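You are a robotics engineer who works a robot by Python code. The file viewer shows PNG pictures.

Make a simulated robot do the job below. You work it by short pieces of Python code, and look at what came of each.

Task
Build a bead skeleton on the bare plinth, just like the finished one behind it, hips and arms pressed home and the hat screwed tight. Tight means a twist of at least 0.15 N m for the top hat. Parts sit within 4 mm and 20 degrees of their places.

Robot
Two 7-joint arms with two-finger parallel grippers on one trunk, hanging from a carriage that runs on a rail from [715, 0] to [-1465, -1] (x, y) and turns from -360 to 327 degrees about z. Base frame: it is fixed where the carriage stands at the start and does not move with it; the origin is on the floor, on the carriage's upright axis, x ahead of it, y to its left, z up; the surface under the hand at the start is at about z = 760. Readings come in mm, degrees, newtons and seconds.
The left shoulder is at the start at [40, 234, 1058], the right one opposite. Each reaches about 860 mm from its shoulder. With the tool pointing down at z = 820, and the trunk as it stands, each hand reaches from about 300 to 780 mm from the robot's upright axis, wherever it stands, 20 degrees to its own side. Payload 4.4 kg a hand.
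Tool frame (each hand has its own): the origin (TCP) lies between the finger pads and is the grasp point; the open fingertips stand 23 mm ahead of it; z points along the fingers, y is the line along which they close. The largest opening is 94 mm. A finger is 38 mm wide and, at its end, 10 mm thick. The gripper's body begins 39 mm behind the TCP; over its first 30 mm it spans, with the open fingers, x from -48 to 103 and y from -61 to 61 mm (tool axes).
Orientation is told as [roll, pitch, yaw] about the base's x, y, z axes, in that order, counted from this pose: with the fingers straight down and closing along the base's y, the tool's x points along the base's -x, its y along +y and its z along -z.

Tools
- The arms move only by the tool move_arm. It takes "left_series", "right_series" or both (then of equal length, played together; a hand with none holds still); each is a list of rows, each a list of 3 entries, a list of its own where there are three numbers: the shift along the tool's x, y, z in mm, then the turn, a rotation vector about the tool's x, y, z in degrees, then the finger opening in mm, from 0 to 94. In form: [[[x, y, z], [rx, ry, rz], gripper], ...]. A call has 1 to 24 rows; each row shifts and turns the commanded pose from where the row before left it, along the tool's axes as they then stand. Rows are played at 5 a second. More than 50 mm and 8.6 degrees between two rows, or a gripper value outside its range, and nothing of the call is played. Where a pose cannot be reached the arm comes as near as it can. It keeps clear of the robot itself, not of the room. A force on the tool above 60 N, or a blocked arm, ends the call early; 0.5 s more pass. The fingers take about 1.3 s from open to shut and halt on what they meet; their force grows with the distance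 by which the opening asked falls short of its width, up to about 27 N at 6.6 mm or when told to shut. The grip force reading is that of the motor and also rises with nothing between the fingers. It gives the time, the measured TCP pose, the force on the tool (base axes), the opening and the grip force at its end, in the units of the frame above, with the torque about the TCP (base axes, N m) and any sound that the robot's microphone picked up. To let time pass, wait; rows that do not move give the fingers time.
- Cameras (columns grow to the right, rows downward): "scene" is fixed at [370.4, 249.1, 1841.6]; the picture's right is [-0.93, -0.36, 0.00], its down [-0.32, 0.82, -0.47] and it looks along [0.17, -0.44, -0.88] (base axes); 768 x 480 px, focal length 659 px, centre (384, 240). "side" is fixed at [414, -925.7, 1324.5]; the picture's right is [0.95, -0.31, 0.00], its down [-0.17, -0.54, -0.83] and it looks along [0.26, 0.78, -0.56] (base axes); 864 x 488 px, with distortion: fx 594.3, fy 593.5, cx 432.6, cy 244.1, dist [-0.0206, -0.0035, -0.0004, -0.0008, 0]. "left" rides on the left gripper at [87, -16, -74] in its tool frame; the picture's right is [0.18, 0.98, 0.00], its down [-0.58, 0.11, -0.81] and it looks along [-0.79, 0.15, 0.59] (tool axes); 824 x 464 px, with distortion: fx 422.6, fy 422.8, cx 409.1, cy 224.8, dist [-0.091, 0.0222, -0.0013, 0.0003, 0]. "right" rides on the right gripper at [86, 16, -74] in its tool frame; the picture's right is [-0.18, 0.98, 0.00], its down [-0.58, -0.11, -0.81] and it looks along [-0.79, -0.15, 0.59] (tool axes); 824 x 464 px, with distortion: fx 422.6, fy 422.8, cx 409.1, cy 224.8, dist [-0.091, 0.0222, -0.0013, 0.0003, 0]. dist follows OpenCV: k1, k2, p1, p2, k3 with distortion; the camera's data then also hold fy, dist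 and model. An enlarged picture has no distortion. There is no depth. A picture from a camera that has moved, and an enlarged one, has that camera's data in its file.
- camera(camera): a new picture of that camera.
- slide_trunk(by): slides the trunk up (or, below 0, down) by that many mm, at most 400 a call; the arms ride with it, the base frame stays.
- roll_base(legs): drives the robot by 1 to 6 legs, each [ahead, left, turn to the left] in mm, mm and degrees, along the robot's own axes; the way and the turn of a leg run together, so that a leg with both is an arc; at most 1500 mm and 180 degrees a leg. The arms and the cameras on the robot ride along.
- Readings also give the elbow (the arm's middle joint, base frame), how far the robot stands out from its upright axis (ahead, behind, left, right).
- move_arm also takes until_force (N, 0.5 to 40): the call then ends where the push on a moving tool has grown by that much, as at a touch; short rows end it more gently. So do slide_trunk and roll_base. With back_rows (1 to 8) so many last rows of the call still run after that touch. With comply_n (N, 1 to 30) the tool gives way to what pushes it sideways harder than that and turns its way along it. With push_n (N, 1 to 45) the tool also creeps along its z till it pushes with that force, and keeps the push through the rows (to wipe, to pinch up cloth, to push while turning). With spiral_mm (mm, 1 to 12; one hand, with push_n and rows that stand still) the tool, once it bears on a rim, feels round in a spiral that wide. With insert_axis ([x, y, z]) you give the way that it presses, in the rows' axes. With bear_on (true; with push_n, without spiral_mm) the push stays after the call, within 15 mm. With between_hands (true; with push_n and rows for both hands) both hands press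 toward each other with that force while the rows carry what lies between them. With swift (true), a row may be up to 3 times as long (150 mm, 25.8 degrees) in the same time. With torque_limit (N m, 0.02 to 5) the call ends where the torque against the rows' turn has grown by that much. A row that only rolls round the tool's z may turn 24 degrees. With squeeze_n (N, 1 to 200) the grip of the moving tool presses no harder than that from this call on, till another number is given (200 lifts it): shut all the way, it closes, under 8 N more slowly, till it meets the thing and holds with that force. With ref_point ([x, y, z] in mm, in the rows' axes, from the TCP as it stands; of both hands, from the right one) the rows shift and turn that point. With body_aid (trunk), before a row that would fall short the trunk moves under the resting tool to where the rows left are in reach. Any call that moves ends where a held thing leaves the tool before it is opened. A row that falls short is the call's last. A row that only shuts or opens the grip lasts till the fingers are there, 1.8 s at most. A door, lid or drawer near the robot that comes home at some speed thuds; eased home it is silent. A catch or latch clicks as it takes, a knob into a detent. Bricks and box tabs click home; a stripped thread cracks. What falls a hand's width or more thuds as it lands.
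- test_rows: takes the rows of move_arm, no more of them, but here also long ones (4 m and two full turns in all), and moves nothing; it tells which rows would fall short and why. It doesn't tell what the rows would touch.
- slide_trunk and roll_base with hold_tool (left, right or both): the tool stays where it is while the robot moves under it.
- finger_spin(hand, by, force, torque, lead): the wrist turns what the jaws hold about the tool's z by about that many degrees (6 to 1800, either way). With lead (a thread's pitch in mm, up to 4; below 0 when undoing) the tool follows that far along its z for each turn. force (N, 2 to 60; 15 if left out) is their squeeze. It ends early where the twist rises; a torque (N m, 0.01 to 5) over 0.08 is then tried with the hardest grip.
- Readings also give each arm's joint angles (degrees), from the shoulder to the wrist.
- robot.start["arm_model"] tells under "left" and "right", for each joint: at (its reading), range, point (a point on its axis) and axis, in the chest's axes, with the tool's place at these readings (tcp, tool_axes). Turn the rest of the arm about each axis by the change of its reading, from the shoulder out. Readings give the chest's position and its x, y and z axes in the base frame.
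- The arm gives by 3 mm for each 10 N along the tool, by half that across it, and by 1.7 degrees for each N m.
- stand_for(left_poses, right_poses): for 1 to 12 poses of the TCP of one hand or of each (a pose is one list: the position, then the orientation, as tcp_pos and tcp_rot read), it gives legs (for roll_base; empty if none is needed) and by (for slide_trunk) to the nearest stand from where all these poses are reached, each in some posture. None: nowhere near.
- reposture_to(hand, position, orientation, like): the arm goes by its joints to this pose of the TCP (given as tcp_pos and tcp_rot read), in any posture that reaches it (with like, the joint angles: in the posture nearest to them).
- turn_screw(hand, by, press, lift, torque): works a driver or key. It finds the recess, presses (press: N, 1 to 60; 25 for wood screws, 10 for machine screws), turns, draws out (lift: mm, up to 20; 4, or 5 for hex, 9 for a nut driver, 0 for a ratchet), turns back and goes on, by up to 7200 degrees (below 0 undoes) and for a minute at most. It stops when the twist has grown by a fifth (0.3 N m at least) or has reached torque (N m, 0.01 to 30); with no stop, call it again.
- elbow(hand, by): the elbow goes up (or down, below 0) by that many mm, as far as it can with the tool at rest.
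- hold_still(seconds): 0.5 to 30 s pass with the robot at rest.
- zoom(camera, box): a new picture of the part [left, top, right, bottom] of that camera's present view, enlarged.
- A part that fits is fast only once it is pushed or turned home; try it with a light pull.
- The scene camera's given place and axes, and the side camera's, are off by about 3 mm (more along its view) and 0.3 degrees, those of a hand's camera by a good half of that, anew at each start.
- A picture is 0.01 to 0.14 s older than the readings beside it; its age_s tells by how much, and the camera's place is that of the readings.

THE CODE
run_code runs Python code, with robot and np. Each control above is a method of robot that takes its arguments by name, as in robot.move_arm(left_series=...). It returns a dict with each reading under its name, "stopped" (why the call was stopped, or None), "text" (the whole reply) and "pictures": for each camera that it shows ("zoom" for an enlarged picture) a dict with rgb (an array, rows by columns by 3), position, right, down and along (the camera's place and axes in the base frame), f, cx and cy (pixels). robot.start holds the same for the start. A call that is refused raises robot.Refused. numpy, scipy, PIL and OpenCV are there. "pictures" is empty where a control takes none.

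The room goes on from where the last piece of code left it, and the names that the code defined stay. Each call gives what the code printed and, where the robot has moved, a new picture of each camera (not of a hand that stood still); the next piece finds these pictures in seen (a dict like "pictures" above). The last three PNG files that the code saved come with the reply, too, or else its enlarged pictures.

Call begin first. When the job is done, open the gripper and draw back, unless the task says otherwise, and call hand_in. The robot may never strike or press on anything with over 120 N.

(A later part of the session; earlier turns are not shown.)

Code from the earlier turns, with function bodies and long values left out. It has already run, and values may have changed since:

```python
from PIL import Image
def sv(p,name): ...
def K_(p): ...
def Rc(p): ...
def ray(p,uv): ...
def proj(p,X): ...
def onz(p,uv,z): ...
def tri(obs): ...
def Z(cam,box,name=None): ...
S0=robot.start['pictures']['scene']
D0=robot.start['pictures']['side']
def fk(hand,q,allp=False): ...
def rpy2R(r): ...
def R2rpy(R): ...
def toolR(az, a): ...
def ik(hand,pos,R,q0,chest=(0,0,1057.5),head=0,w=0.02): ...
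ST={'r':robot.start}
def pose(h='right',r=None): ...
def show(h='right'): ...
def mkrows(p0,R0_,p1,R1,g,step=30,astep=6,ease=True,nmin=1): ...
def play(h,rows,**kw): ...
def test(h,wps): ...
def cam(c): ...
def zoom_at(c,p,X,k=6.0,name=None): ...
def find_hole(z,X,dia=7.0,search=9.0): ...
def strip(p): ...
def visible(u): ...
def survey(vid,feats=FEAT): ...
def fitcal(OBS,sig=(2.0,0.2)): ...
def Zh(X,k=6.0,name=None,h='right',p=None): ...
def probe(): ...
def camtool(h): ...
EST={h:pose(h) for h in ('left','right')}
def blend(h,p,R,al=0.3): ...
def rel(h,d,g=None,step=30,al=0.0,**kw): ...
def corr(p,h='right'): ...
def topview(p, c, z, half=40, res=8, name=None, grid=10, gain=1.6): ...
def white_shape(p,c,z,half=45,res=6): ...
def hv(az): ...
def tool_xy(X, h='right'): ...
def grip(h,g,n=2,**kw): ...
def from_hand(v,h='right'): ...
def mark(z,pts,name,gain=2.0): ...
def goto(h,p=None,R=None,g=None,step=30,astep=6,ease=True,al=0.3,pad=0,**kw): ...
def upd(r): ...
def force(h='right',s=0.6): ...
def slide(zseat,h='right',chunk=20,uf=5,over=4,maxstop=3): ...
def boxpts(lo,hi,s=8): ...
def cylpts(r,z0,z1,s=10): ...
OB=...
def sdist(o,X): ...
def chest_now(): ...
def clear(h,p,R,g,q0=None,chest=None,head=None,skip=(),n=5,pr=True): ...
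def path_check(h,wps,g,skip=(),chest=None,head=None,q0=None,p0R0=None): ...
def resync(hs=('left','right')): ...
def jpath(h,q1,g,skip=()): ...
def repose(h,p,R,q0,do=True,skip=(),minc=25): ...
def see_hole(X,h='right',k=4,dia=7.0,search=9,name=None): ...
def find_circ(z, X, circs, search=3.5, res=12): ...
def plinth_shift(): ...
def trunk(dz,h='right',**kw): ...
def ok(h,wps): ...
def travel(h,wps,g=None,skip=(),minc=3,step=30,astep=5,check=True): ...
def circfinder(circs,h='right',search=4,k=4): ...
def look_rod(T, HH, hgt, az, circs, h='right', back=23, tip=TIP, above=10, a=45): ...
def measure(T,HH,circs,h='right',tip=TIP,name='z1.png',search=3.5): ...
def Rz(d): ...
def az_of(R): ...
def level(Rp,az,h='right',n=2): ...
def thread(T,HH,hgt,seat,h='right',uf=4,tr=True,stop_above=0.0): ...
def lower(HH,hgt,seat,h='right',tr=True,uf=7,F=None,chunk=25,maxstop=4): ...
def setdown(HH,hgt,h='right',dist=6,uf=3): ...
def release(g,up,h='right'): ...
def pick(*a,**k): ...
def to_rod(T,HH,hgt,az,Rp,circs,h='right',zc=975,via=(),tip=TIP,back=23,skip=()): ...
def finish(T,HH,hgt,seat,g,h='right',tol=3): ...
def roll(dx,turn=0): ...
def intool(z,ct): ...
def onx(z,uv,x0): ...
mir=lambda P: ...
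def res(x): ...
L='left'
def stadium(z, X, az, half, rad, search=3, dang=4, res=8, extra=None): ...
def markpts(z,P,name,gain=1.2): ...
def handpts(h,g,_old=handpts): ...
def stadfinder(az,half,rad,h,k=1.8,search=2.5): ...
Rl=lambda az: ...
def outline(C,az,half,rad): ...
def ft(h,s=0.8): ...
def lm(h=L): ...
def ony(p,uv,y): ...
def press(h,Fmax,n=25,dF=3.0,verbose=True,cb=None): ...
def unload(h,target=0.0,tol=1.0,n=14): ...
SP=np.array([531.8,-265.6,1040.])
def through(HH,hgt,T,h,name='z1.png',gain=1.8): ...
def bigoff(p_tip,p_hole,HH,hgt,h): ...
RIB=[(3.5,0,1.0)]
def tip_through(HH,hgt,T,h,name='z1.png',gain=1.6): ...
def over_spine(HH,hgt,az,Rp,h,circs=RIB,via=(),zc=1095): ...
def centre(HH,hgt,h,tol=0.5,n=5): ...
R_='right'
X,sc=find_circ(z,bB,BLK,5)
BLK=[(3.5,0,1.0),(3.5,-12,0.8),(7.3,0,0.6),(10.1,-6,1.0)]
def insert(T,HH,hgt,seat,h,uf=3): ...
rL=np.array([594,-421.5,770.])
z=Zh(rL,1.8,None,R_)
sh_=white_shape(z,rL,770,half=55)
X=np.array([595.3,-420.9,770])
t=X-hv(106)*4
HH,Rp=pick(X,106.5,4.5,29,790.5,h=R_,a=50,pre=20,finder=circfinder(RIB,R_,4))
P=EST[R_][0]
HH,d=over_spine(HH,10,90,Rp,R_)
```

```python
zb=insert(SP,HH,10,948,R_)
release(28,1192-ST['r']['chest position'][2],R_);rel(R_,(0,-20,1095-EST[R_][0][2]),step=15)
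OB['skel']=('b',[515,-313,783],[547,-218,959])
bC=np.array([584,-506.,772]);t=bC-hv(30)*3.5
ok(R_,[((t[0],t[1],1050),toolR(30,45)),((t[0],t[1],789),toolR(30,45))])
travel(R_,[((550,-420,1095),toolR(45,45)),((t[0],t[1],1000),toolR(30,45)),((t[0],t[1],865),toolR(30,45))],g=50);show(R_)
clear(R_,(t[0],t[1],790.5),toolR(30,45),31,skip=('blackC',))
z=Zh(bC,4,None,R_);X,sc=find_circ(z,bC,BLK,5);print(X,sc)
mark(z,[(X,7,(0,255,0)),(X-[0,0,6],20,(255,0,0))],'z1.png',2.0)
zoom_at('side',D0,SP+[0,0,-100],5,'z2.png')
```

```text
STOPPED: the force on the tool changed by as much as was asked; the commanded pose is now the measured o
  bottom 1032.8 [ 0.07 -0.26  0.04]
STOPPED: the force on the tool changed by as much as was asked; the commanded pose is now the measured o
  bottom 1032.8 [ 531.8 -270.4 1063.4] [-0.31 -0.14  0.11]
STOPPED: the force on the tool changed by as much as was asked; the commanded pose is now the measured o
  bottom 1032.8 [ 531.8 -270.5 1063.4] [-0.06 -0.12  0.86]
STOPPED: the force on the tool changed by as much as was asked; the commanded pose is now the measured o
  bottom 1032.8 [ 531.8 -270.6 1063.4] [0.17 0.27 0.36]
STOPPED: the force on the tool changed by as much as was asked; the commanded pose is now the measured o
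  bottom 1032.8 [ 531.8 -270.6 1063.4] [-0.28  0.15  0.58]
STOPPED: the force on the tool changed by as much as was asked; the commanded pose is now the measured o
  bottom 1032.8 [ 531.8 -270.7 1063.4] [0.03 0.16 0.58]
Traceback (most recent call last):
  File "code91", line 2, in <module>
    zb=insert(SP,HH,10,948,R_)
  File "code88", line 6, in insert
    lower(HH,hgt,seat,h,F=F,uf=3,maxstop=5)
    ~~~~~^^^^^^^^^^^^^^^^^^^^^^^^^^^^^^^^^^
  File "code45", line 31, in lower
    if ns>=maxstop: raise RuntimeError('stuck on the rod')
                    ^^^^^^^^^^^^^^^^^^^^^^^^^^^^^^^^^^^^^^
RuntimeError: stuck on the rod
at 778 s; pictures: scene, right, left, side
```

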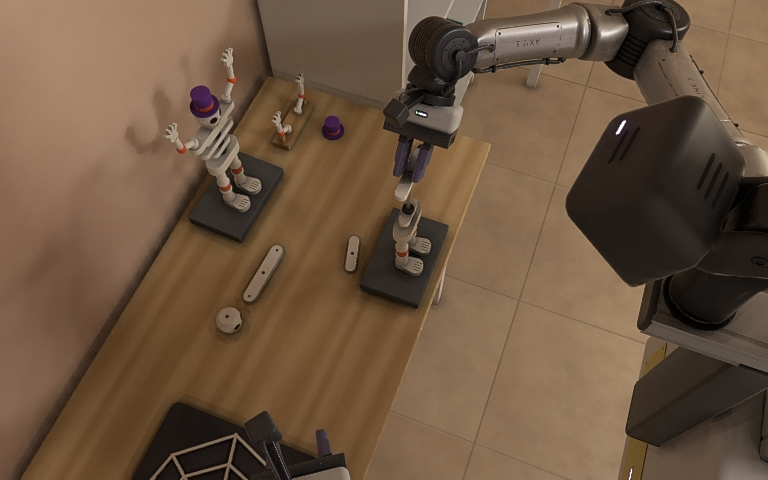

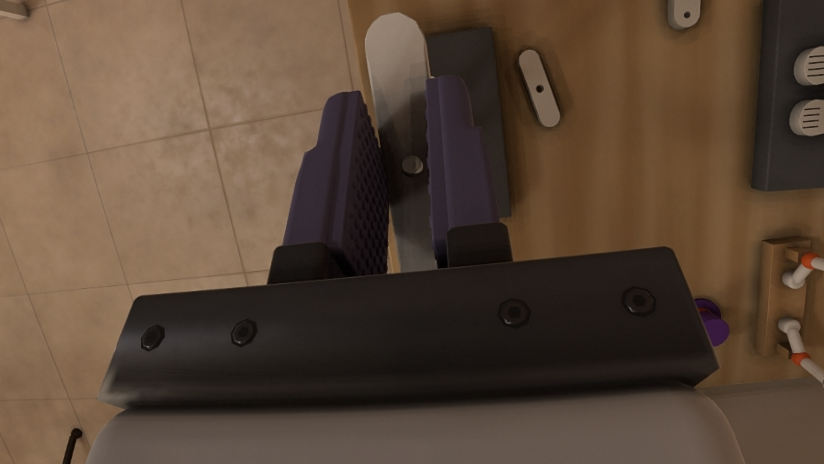

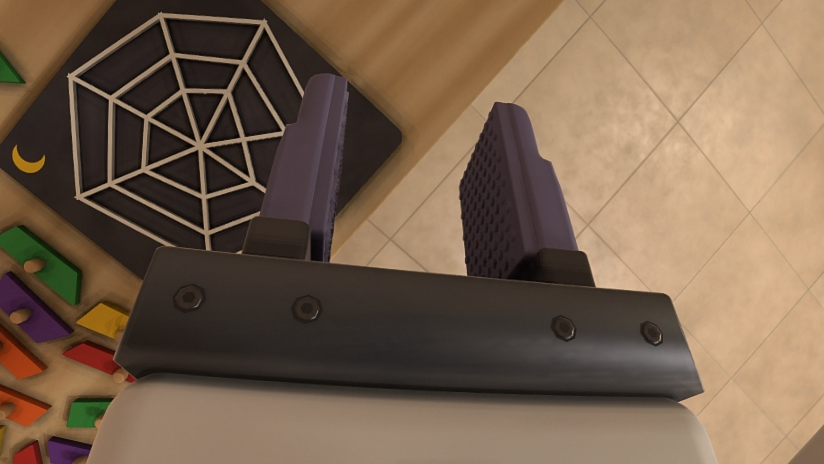

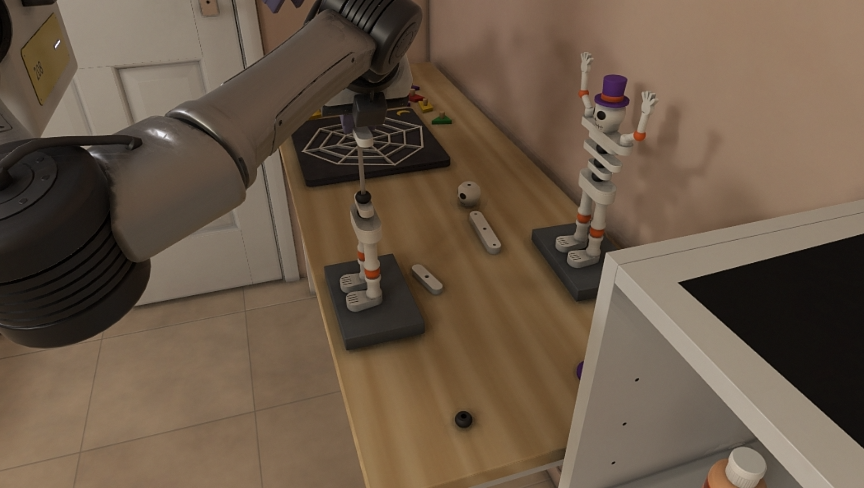

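```python
H=from_hand(HH,R_);z=Zh(H,6,None,R_)
topview(z,H,H[2]-2,8,50,'z1.png',grid=2,gain=2.0)
X,sc=find_circ(z,np.array([H[0],H[1],1040.]),[(1.9,0,1)],1.5);H2,s2=find_circ(z,H,RIB,1.5);print(X-H2,sc,s2,H2)
```

```text
[-0.83 -0.17 -2.84] 2.670252561569214 2.116257429122925 [ 531.92 -265.41 1042.84]
at 778 s; pictures: z1.png
```

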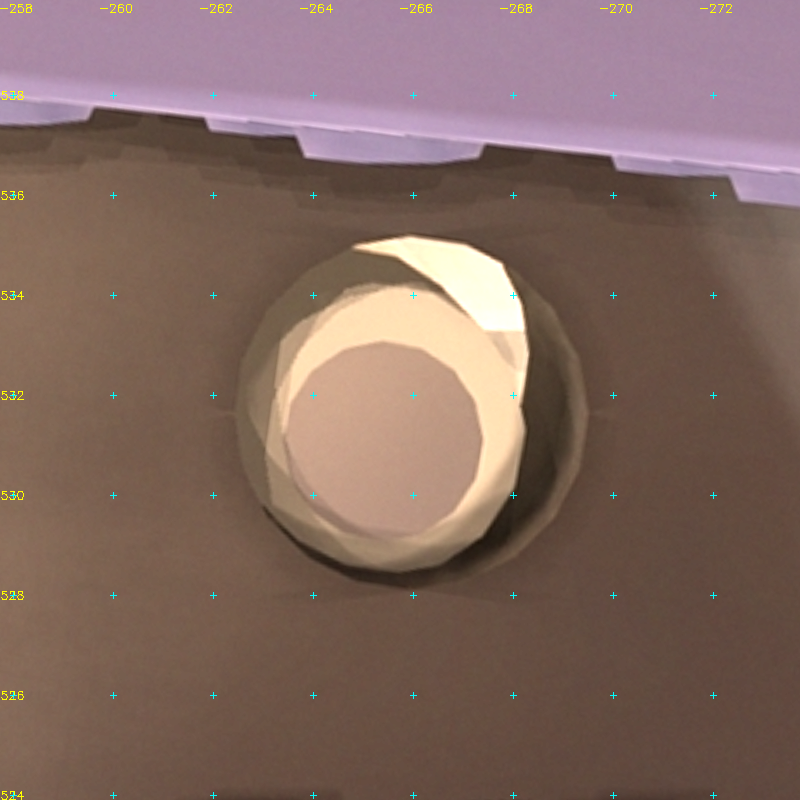

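```python
rel(R_,(-0.8,0.3,0.5),pad=1)
H=from_hand(HH,R_);z=Zh(H,6,None,R_);X,sc=find_circ(z,np.array([H[0],H[1],1040.]),[(1.9,0,1)],1.5);print(X-H,force(R_))
lower(HH,10,948,R_,uf=3,maxstop=2)
st,zb=setdown(HH,10,R_);assert st and abs(zb-948)<3.6
release(28,1192-ST['r']['chest position'][2],R_);rel(R_,(0,-20,1095-EST[R_][0][2]),step=15)
OB['skel']=('b',[515,-313,783],[547,-218,959])
bC=np.array([584,-506.,772]);t=bC-hv(30)*3.5
ok(R_,[((t[0],t[1],1050),toolR(30,45)),((t[0],t[1],789),toolR(30,45))])
travel(R_,[((550,-420,1095),toolR(45,45)),((t[0],t[1],1000),toolR(30,45)),((t[0],t[1],865),toolR(30,45))],g=50);show(R_)
clear(R_,(t[0],t[1],790.5),toolR(30,45),31,skip=('blackC',))
z=Zh(bC,4,None,R_);X,sc=find_circ(z,bC,BLK,5);print(X,sc)
mark(z,[(X,7,(0,255,0)),(X-[0,0,6],20,(255,0,0))],'z1.png',2.0)
zoom_at('side',D0,SP+[0,0,-100],5,'z2.png')
```

```text
[-0.92  0.08 -3.34] [-0.17 -0.12  0.29]
STOPPED: the force on the tool changed by as much as was asked; the commanded pose is now the measured o
  bottom 1032.8 [ 531.8 -270.8 1063.4] [-0.69 -0.21 -0.1 ]
STOPPED: the force on the tool changed by as much as was asked; the commanded pose is now the measured o
  bottom 1032.8 [ 531.8 -270.9 1063.4] [-0.32  0.22  0.35]
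Traceback (most recent call last):
  File "code93", line 4, in <module>
    lower(HH,10,948,R_,uf=3,maxstop=2)
    ~~~~~^^^^^^^^^^^^^^^^^^^^^^^^^^^^^
  File "code45", line 31, in lower
    if ns>=maxstop: raise RuntimeError('stuck on the rod')
                    ^^^^^^^^^^^^^^^^^^^^^^^^^^^^^^^^^^^^^^
RuntimeError: stuck on the rod
at 783 s; pictures: scene, left, side, 1206_zoom.png
```

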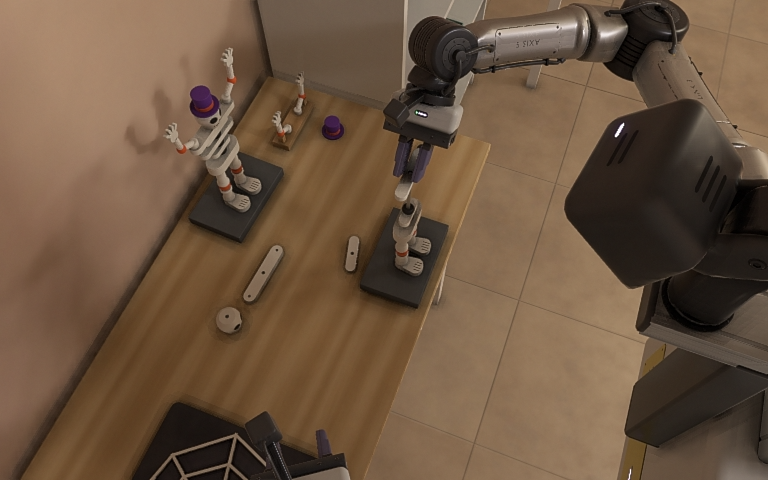

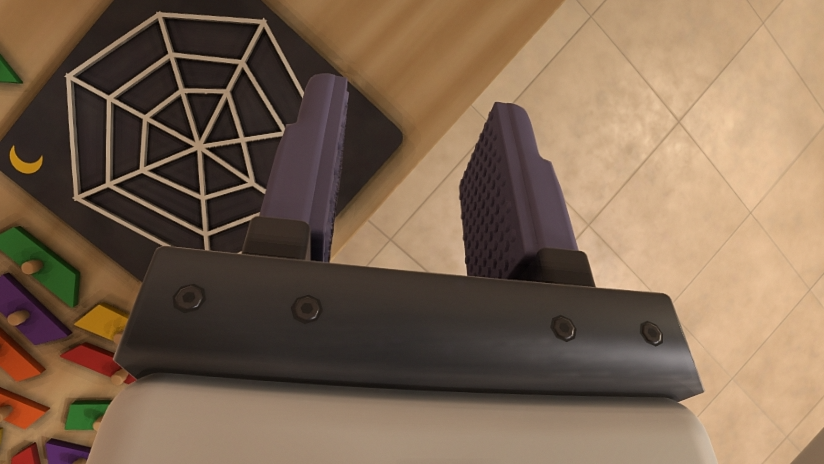

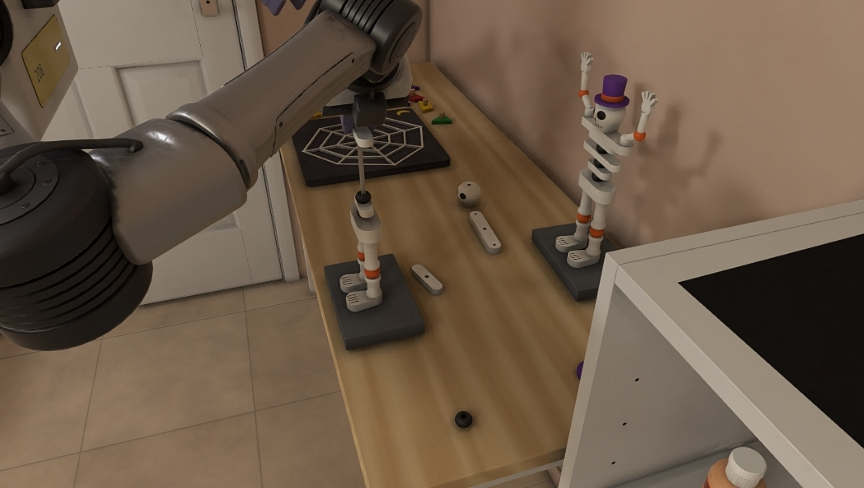

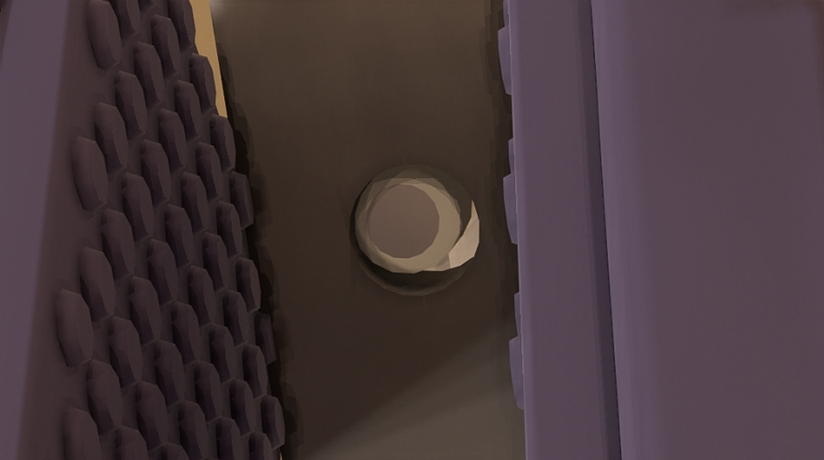

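```python
def centre_on(HH,h,tol=0.35,n=6):
    for i in range(n):
        H=from_hand(HH,h);z=Zh(H,6,None,h);X,sc=find_circ(z,np.array([H[0],H[1],1040.]),[(1.9,0,1)],1.3);d=X-H;print('  off',d[:2],round(sc,1))
        if np.hypot(d[0],d[1])<tol: return True
        rel(h,(0.8*d[0],0.8*d[1],0),pad=1)
    return False
rel(R_,(0,0,2.5),pad=1)
centre_on(HH,R_)
lower(HH,10,948,R_,uf=3,maxstop=2)
st,zb=setdown(HH,10,R_);assert st and abs(zb-948)<3.6
release(28,1192-ST['r']['chest position'][2],R_);rel(R_,(0,-20,1095-EST[R_][0][2]),step=15)
OB['skel']=('b',[515,-313,783],[547,-218,959])
bC=np.array([584,-506.,772]);t=bC-hv(30)*3.5
ok(R_,[((t[0],t[1],1050),toolR(30,45)),((t[0],t[1],789),toolR(30,45))])
travel(R_,[((550,-420,1095),toolR(45,45)),((t[0],t[1],1000),toolR(30,45)),((t[0],t[1],865),toolR(30,45))],g=50);show(R_)
clear(R_,(t[0],t[1],790.5),toolR(30,45),31,skip=('blackC',))
z=Zh(bC,4,None,R_);X,sc=find_circ(z,bC,BLK,5);print(X,sc)
mark(z,[(X,7,(0,255,0)),(X-[0,0,6],20,(255,0,0))],'z1.png',2.0)
zoom_at('side',D0,SP+[0,0,-100],5,'z2.png')
```

```text
off [-0.92  0.17] 2.5
  off [ 0.08 -0.42] 2.3
  off [-0.08  0.25] 2.1
STOPPED: the force on the tool changed by as much as was asked; the commanded pose is now the measured o
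  bottom 1031.2 [ 531.4 -271.2 1062.3] [ 0.05  0.29 -0.15]
  bottom 1006.2 [ 531.5 -271.1 1038. ] [-0.47  0.03 -0.08]
  bottom 981.2 [ 530.  -271.2 1014.2] [ 0.01 -0.18  0.02]
  bottom 956.2 [ 529.8 -271.9  987.9] [0.43 0.1  0.17]
  bottom 949.5 [ 531.3 -270.5  981.9] [ 0.2  -0.07 -0.37]
STOPPED: stopped in row 5 (right hand): the force on the tool changed by as much as was asked; the comma
  set down, bottom at 948.2 True
right t 803.9 pos [530.3, -271.4, 1080.8] rot [0.3, 39.9, -90.1] F [0.4, 0.3, -0.3] T [-0.01, 0.0, -0.01] gap 27.7 gf 0.0 q [66.3, 67.0, -58.3, 113.0, -65.8, 74.5, -47.7] elb [274.5, -568.1, 1138.5]
  clear [(47, 'fing-spine'), (62, 'fing-blackC'), (67, 'body-cab'), (70, 'fing-cab')]
right t 810.5 pos [582.2, -508.5, 864.3] rot [0.4, 44.9, -149.8] F [0.0, 0.4, -0.1] T [0.01, 0.0, 0.0] gap 49.6 gf 0.1 q [43.7, 78.3, -70.0, 89.7, -67.7, 24.4, -42.5] elb [191.5, -594.5, 1123.8]
  q [ 35.  71. -66.  81. -60.  21. -56.] err 0.0 elb [ 205. -581. 1078.] [(33, 'body', 'table'), (67, 'body', 'cab'), (72, 'cam', 'cab'), (79, 'fing', 'cab'), (83, 'wrist', 'table')]
[ 583.33 -505.92  772.  ] 4.166135787963867
at 811 s; pictures: scene, right, left, side, z1.png, z2.png
```

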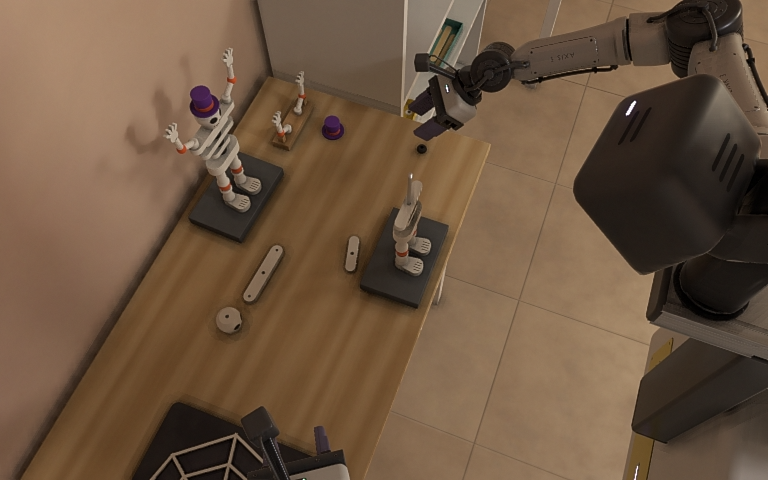

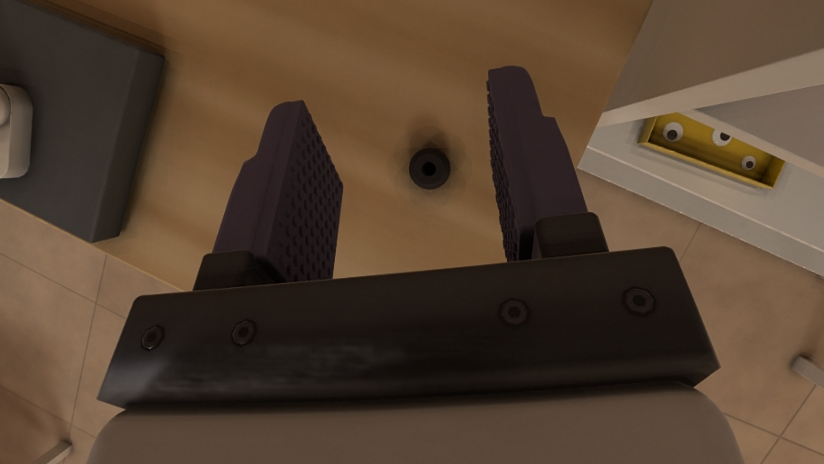

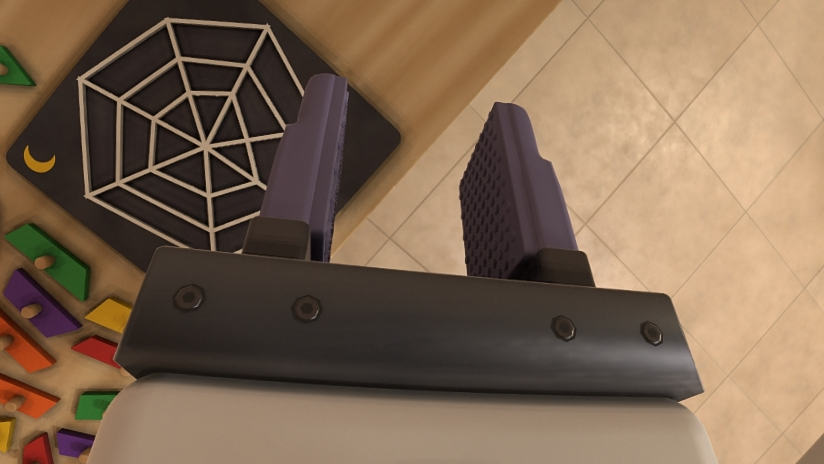

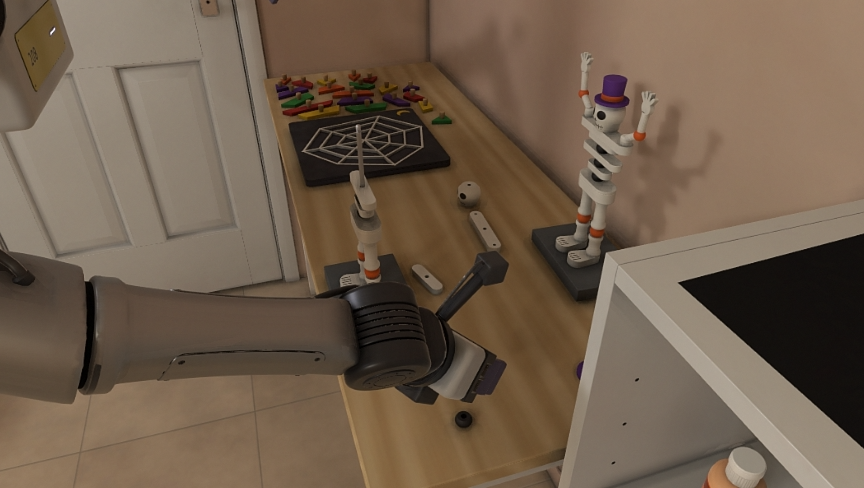

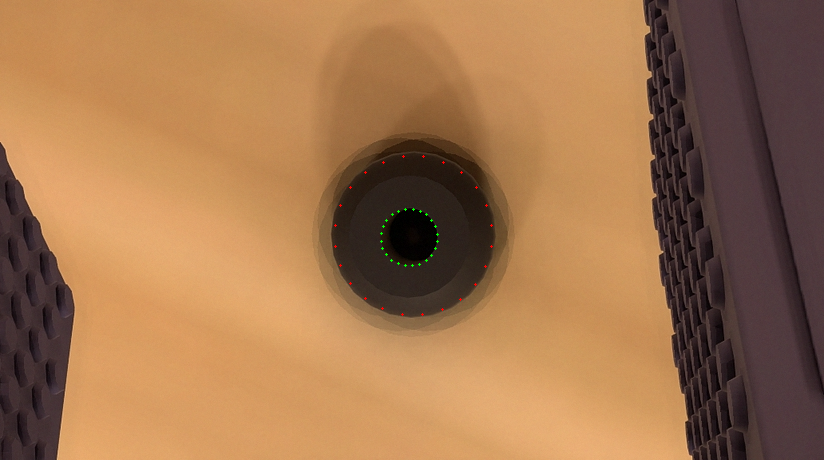

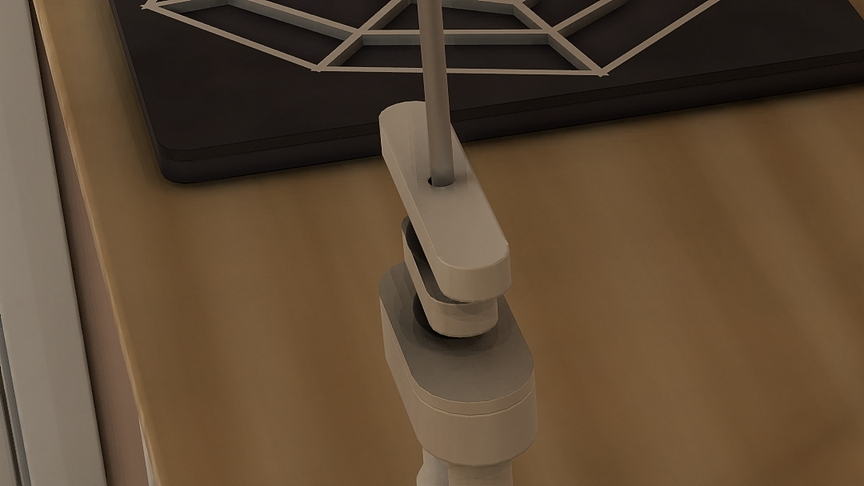

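```python
def insert(T,HH,hgt,seat,h,uf=3,see=True):
    zb=lambda: EST[h][0][2]+HH[2]-hgt
    r=trunk(T[2]-4.5-zb(),h,until_force=uf);st=r['stopped'];F=force(h);print('  bottom',round(zb(),1),F)
    if st and zb()>T[2]-3: tip_through(HH,hgt,T,h,'z2.png');raise RuntimeError('hit the tip')
    for k in range(3):
        if see: centre(HH,hgt,h,tol=0.35,n=4) if False else centre_on(HH,h,n=4)
        r=trunk(T[2]-14-zb(),h,until_force=uf);print('  bottom',round(zb(),1))
        if not r['stopped'] or zb()<T[2]-10: break
        rel(h,(0,0,2.5),pad=1)
    lower(HH,hgt,seat,h,F=force(h),uf=3,maxstop=3)
    st,z=setdown(HH,hgt,h)
    if not st or abs(z-seat)>3.6: raise RuntimeError('seat not as expected')
    return z
HH,Rp=pick(X,30,4.0,31,790.5,h=R_,pre=22,finder=circfinder(BLK,R_,3));del OB['blackC']
HH,d=over_spine(HH,12,88,Rp,R_,BLK,via=[((560,-400,1095),Rz(60-az_of(Rp))@Rp)])
assert centre(HH,12,R_)
zb=insert(SP,HH,12,958,R_)
release(27,1192-ST['r']['chest position'][2],R_);rel(R_,(0,-20,1095-EST[R_][0][2]),step=15)
OB['skel']=('b',[515,-313,783],[547,-218,971])
zoom_at('side',D0,SP+[0,0,-100],5,'z2.png')
```

```text
seen [ 584.5  -507.08  772.  ] [  4.54  -1.62 -40.22]
STOPPED: stopped in row 8 (right hand): the force on the tool changed by as much as was asked; the comma
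  touch at 790.3 expected 789.5
  before grip [  3.85  -0.59 -18.74]
right t 819.6 pos [581.4, -510.0, 790.9] rot [-0.2, 44.7, -150.1] F [0.7, -0.1, -0.1] T [-0.02, -0.02, 0.01] gap 18.5 gf 27.1 q [35.2, 71.5, -66.8, 81.0, -58.7, 21.3, -56.3] elb [206.6, -582.8, 1082.3]
  gripped [  3.93   0.04 -18.74]
right t 820.9 pos [581.0, -510.0, 819.9] rot [-0.2, 44.7, -150.1] F [-0.8, -0.1, 0.6] T [0.01, 0.0, -0.03] gap 18.5 gf 26.9 q [38.1, 74.7, -68.0, 84.9, -62.0, 22.2, -50.8] elb [198.6, -588.7, 1097.2]
  clear [(24, 'fing-spine'), (66, 'body-cab'), (71, 'cam-cab'), (78, 'body-spine')]
  tilt left [-0.31 -0.34 -0.19]
  hole in hand [  4.09   0.13 -18.74] 3.1
right t 831.4 pos [532.2, -270.7, 1074.8] rot [-0.7, 45.0, -92.2] F [0.1, -0.1, -0.7] T [0.03, 0.02, 0.03] gap 18.5 gf 27.2 q [61.0, 67.4, -54.7, 112.4, -63.4, 71.2, -49.3] elb [267.8, -568.8, 1126.3]
  tip off by [-0.   -0.76  0.  ] 149.3
  tip off by [-0.   -0.76  0.  ] 149.7
  tip off by [-0.31  0.28  0.  ] 155.8
  bottom 1035.5 [ 0.15 -0.08  0.04]
  off [-0.17 -0.17] 4.0
  bottom 1026.0
  bottom 1001.0 [ 531.  -270.5 1033.4] [0.15 0.02 0.15]
  bottom 976.0 [ 532.2 -270.6 1006.5] [-0.07 -0.11 -0.4 ]
  bottom 959.5 [ 530.6 -269.9  992.3] [-0.03 -0.15  0.03]
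STOPPED: stopped in row 6 (right hand): the force on the tool changed by as much as was asked; the comma
  set down, bottom at 957.6 True
right t 851.6 pos [531.6, -269.0, 1070.6] rot [-0.8, 45.0, -92.3] F [0.0, 0.0, -0.2] T [0.03, 0.01, -0.01] gap 26.5 gf 0.0 q [60.4, 67.4, -54.3, 112.5, -63.6, 71.1, -49.4] elb [270.2, -569.7, 1124.2]
at 853 s; pictures: scene, right, left, side, z1.png, z2.png
```

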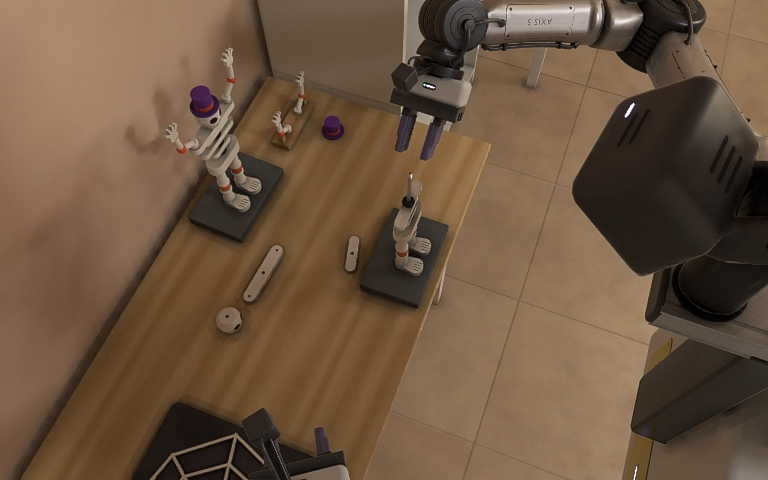

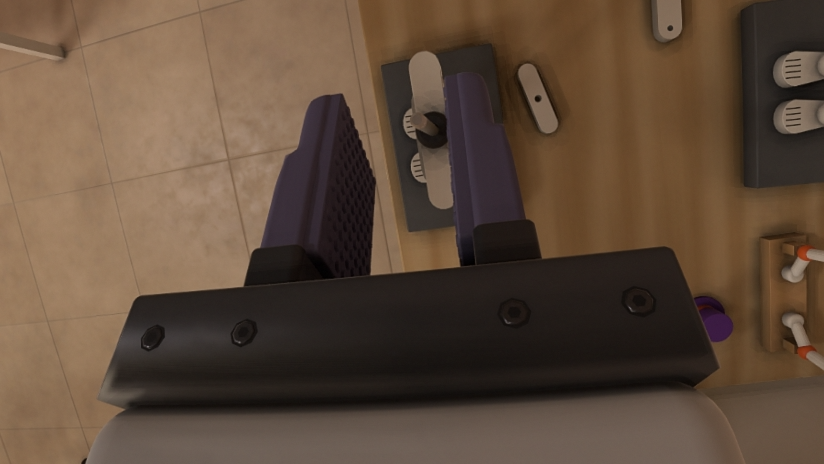

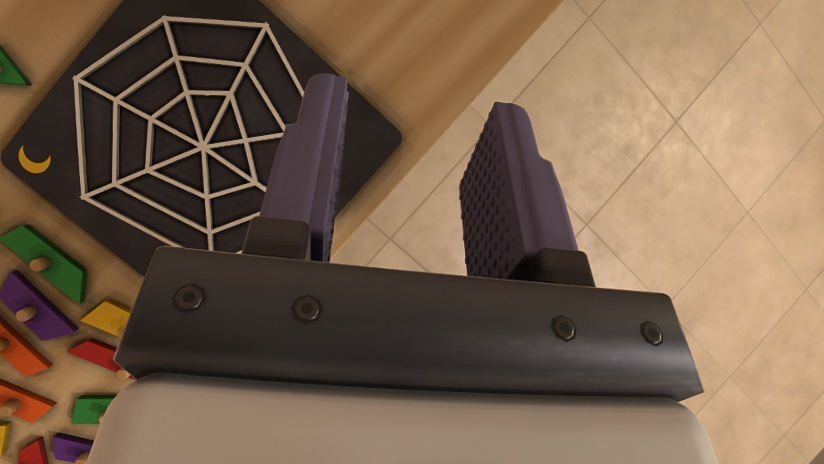

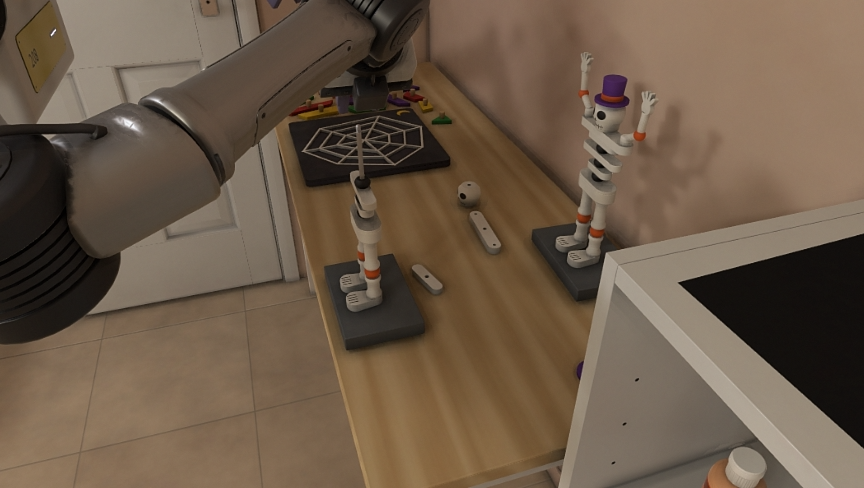

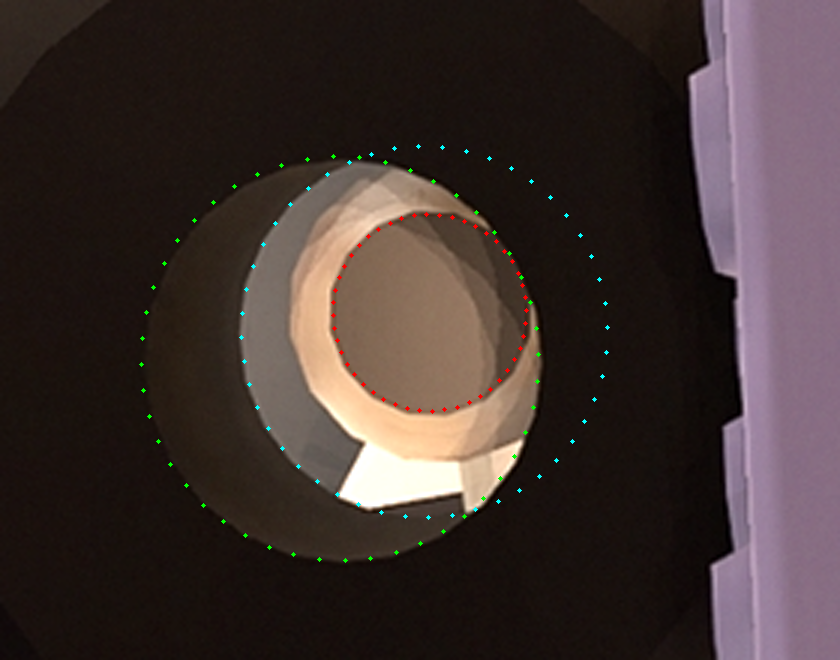

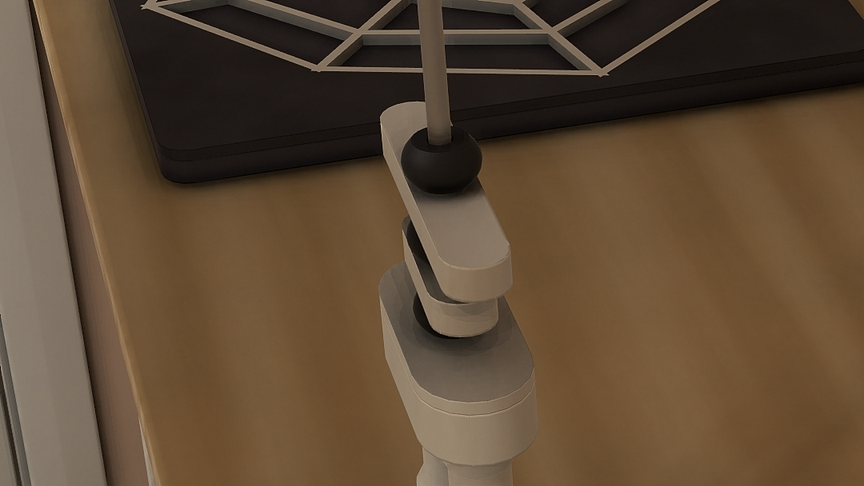

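```python
import inspect
for h in (L,R_): show(h)
print(ST['r']['chest position'])
print({k:v for k,v in OB.items()})
names=[k for k,v in globals().items() if callable(v) and getattr(v,'__module__',None)==globals().get('__name__') ]
print(names)
```

```text
left t 852.8 pos [501.5, 166.5, 1117.2] rot [0.3, 45.1, 125.0] F [0.0, 0.8, -0.7] T [0.0, 0.01, -0.01] gap 40.7 gf 0.0 q [73.0, 61.7, -61.6, 135.4, -99.6, 61.8, 18.8] elb [308.8, 551.5, 1146.0]
right t 852.8 pos [530.7, -289.9, 1094.3] rot [-0.7, 45.0, -92.4] F [0.0, -0.9, 1.2] T [-0.01, 0.0, 0.01] gap 26.5 gf 0.1 q [62.1, 68.9, -52.5, 110.9, -60.7, 74.6, -50.4] elb [257.1, -573.5, 1134.7]
[72.1, -0.5, 1190.2]
{'table': ('b', [458, -570, 700], [955, 1100, 760]), 'wall': ('b', [955, -1500, 0], [1100, 1500, 2500]), 'cab': ('b', [652, -1300, 0], [955, -592, 1065]), 'plinth': ('b', [477, -350, 760], [586, -182, 783]), 'skel': ('b', [515, -313, 783], [547, -218, 971]), 'web': ('b', [470, 112, 760], [790, 430, 776]), 'mplinth': ('b', [818, -362, 760], [932, -185, 783]), 'model': ('b', [835, -375, 783], [900, -178, 1082]), 'stand': ('b', [828, -535, 760], [868, -408, 862]), 'hat': ('c', [767, -486], 21, 796), 'skull': ('c', [767, -39], 21, 800), 'sh': ('b', [742, -207, 760], [770, -82, 773]), 'ribM': ('b', [605, -275, 760], [642, -202, 771]), 'feet': ('b', [490, -303, 783], [542, -230, 797]), 'spine': ('c', [531.3, -265.5], 4, 1041)}
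['sv', 'K_', 'Rc', 'ray', 'proj', 'onz', 'tri', 'Z', 'fk', 'rpy2R', 'R2rpy', 'toolR', 'ik', 'upd', 'pose', 'show', 'mkrows', 'play', 'goto', 'rel', 'test', 'cam', 'zoom_at', 'find_hole', 'strip', 'visible', 'survey', 'fitcal', 'corr', 'Zh', 'probe', 'camtool', 'blend', 'topview', 'white_shape', 'hv', 'tool_xy', 'grip', 'from_hand', 'mark', 'force', 'slide', 'boxpts', 'cylpts', 'handpts', 'sdist', 'chest_now', 'clear', 'path_check', 'resync', 'jpath', 'repose', 'see_hole', 'pick', 'find_circ', 'plinth_shift', 'trunk', 'ok', 'travel', 'circfinder', 'look_rod', 'measure', 'Rz', 'az_of', 'level', 'thread', 'lower', 'setdown', 'release', '_pick', 'to_rod', 'finish', 'roll', 'intool', 'onx', 'mir', 'res', 'stadium', 'markpts', 'stadfinder', 'Rl', 'outline', 'ft', 'lm', 'ony', 'press', 'unload', 'through', 'bigoff', 'insert', 'tip_through', 'over_spine', 'centre', 'centre_on']
at 853 s; pictures: none, as the robot has not moved
```

```python
s=cam('scene');d=cam('side')
Image.fromarray(s['rgb']).save('a.png');Image.fromarray(d['rgb']).save('b.png')
z=zoom_at('scene',S0,np.array([640,-220,800.]),3,'c.png')
```

```text
at 853 s; pictures: a.png, b.png, c.png
```

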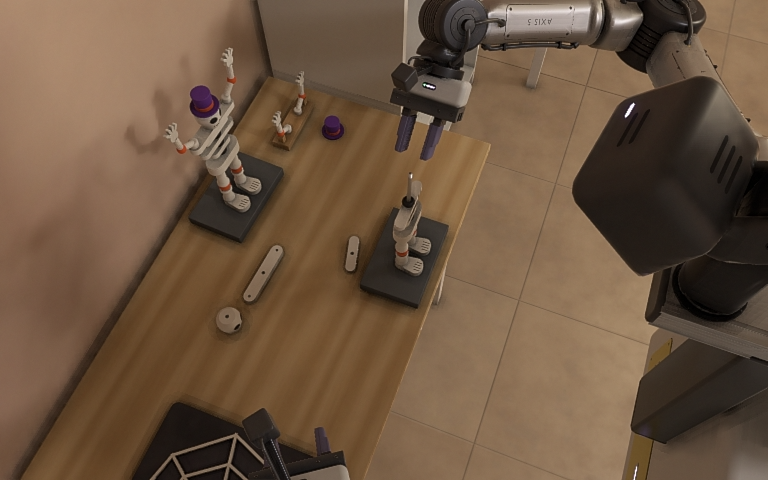

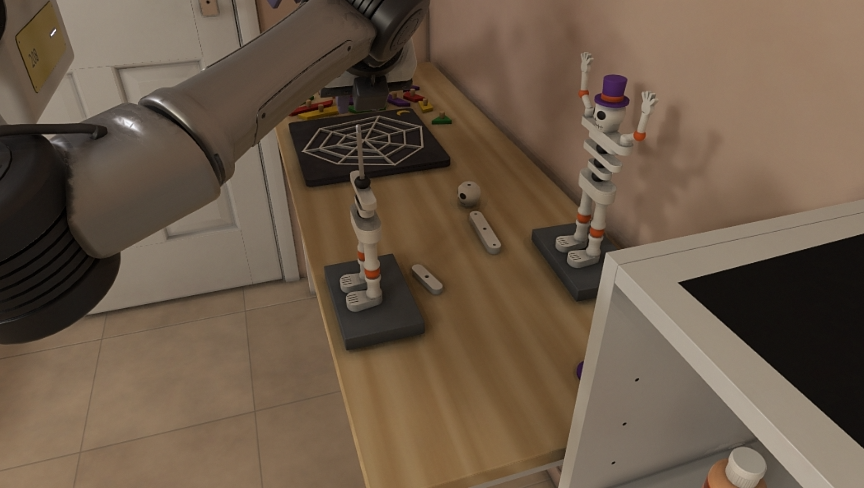

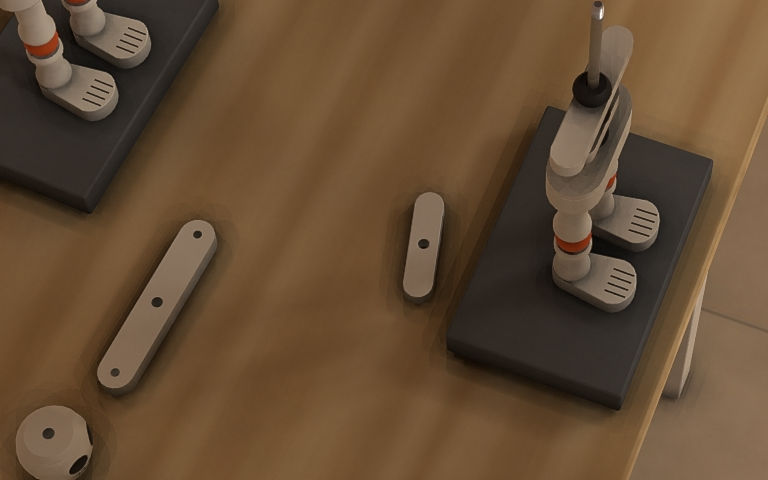

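```python
X=np.array([623.8,-238,770.])
for az in (110,):
    t=X-hv(az)*4
    wps=[((560,-300,1100),toolR(95,45)),((t[0],t[1],1100),toolR(az,45)),((t[0],t[1],870),toolR(az,45)),((t[0],t[1],790.5),toolR(az,45))]
    print(test(R_,wps))
    path_check(R_,wps,34,skip=('ribM',))
print(ST['r']['trunk travel left (down, up)'])
```

```text
every row is in reach
  [ 560. -300. 1100.] q [ 65.  63. -53. 101. -59.  83. -59.] err 0.0 [(42, 'fing-spine'), (99, 'fing-skel'), (104, 'body-spine'), (142, 'body-skel'), (167, 'wrist-spine')]
  [ 625. -242. 1100.] q [ 72.  46. -57.  83. -61.  95. -69.] err 0.0 [(38, 'fing-spine'), (91, 'body-spine'), (100, 'fing-skel'), (139, 'body-skel'), (142, 'fore-spine')]
  [ 625. -242.  870.] q [ 54.  41. -62.  73. -70.  82. -90.] err 0.0 [(30, 'fore-skel'), (36, 'body-skel'), (43, 'fing-skel'), (48, 'body-spine'), (59, 'fing-plinth')]
  [ 625. -242.  790.] q [ 50.  36. -63.  62. -72.  79. -99.] err 0.0 [(5, 'fing-plinth'), (18, 'fore-skel'), (19, 'body-plinth'), (33, 'body-table'), (36, 'body-skel')]
[-409.0, 361.0]
at 853 s; pictures: scene, side
```

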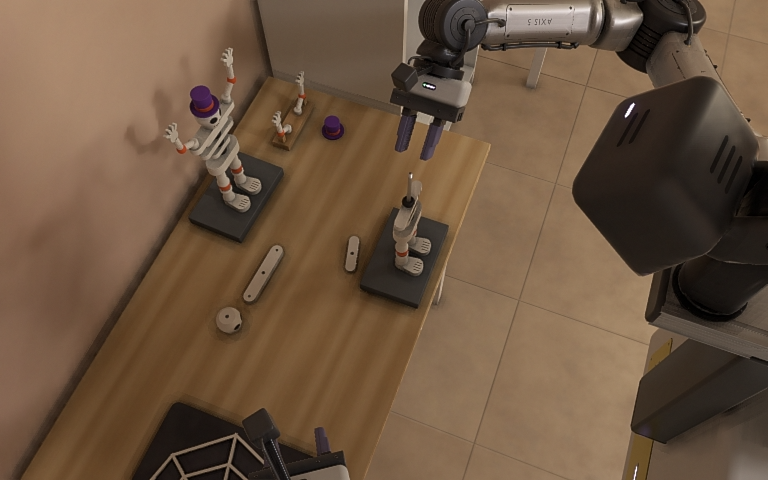

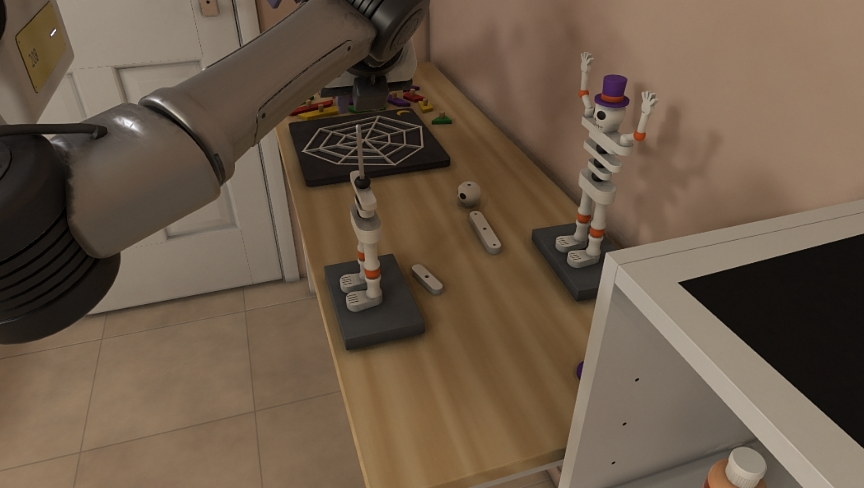

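```python
X=np.array([623.8,-238,770.])
ch,hd=chest_now()
for dx in (120,160):
  for dz in (0,-100):
    print('dx',dx,'dz',dz)
    c2=ch+[dx,0,dz]
    t=X-hv(-70)*4
    wps=[((620,-100,1100),toolR(-70,45)),((t[0],t[1],1100),toolR(-70,45)),((t[0],t[1],870),toolR(-70,45)),((t[0],t[1],790.5),toolR(-70,45))]
    path_check(L,wps,30,skip=('ribM',),chest=c2,head=hd,p0R0=(EST[L][0]+[dx,0,dz],EST[L][1]))
```

```text
dx 120 dz 0
  [ 620. -100. 1100.] q [  78.   18.  -73.  118. -115.   67.   29.] err 0.0 [(154, 'fing-skel'), (156, 'fing-spine'), (190, 'body-spine'), (191, 'fing-model'), (200, 'body-skel')]
  [ 622. -234. 1100.] q [  80.   -2.  -76.   99. -120.   66.   31.] err 0.0 [(74, 'fing-spine'), (92, 'body-spine'), (112, 'fing-skel'), (139, 'body-skel'), (164, 'wrist-spine')]
  [ 622. -234.  870.] q [  60.   -0.  -90.   89. -139.   48.   28.] err 0.0 [(17, 'body-skel'), (36, 'fing-skel'), (37, 'wrist-skel'), (45, 'body-spine'), (49, 'fore-skel')]
  [ 622. -234.  790.] q [  54.   -2.  -94.   80. -143.   39.   25.] err 0.0 [(3, 'fing-plinth'), (12, 'body-plinth'), (17, 'body-skel'), (29, 'body-feet'), (33, 'body-table')]
dx 120 dz -100
  [ 620. -100. 1100.] q [  89.   17.  -67.  115. -103.   71.   29.] err 0.0 [(154, 'fing-skel'), (156, 'fing-spine'), (190, 'body-spine'), (191, 'fing-model'), (200, 'body-skel')]
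  [ 622. -234. 1100.] q [  92.   -3.  -72.   96. -108.   69.   31.] err 0.0 [(74, 'fing-spine'), (92, 'body-spine'), (112, 'fing-skel'), (139, 'body-skel'), (164, 'wrist-spine')]
  [ 622. -234.  870.] q [  71.   -0.  -88.   97. -131.   54.   33.] err 0.0 [(17, 'body-skel'), (36, 'fing-skel'), (37, 'wrist-skel'), (45, 'body-spine'), (49, 'fore-skel')]
  [ 622. -234.  790.] q [  64.   -0.  -92.   91. -137.   48.   31.] err 0.0 [(3, 'fing-plinth'), (12, 'body-plinth'), (17, 'body-skel'), (29, 'body-feet'), (33, 'body-table')]
dx 160 dz 0
  [ 620. -100. 1100.] q [  78.   18.  -73.  125. -119.   70.   36.] err 0.0 [(154, 'fing-skel'), (156, 'fing-spine'), (190, 'body-spine'), (191, 'fing-model'), (200, 'body-skel')]
  [ 622. -234. 1100.] q [  80.   -3.  -77.  105. -123.   69.   37.] err 0.0 [(74, 'fing-spine'), (92, 'body-spine'), (112, 'fing-skel'), (139, 'body-skel'), (164, 'wrist-spine')]
  [ 622. -234.  870.] q [  59.   -0.  -93.   96. -145.   51.   35.] err 0.0 [(17, 'body-skel'), (36, 'fing-skel'), (37, 'wrist-skel'), (45, 'body-spine'), (49, 'fore-skel')]
  [ 622. -234.  790.] q [  53.   -1.  -96.   86. -150.   43.   33.] err 0.0 [(3, 'fing-plinth'), (12, 'body-plinth'), (17, 'body-skel'), (29, 'body-feet'), (33, 'body-table')]
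dx 160 dz -100
  [ 620. -100. 1100.] q [  90.   16.  -67.  121. -105.   73.   37.] err 0.0 [(154, 'fing-skel'), (156, 'fing-spine'), (190, 'body-spine'), (191, 'fing-model'), (200, 'body-skel')]
  [ 622. -234. 1100.] q [  93.   -3.  -72.  102. -110.   70.   38.] err 0.0 [(74, 'fing-spine'), (92, 'body-spine'), (112, 'fing-skel'), (139, 'body-skel'), (164, 'wrist-spine')]
  [ 622. -234.  870.] q [  72.   -1.  -90.  103. -135.   57.   41.] err 0.0 [(17, 'body-skel'), (36, 'fing-skel'), (37, 'wrist-skel'), (45, 'body-spine'), (49, 'fore-skel')]
  [ 622. -234.  790.] q [  65.   -0.  -95.   97. -143.   51.   40.] err 0.0 [(3, 'fing-plinth'), (12, 'body-plinth'), (17, 'body-skel'), (29, 'body-feet'), (33, 'body-table')]
at 853 s; pictures: none, as the robot has not moved
```

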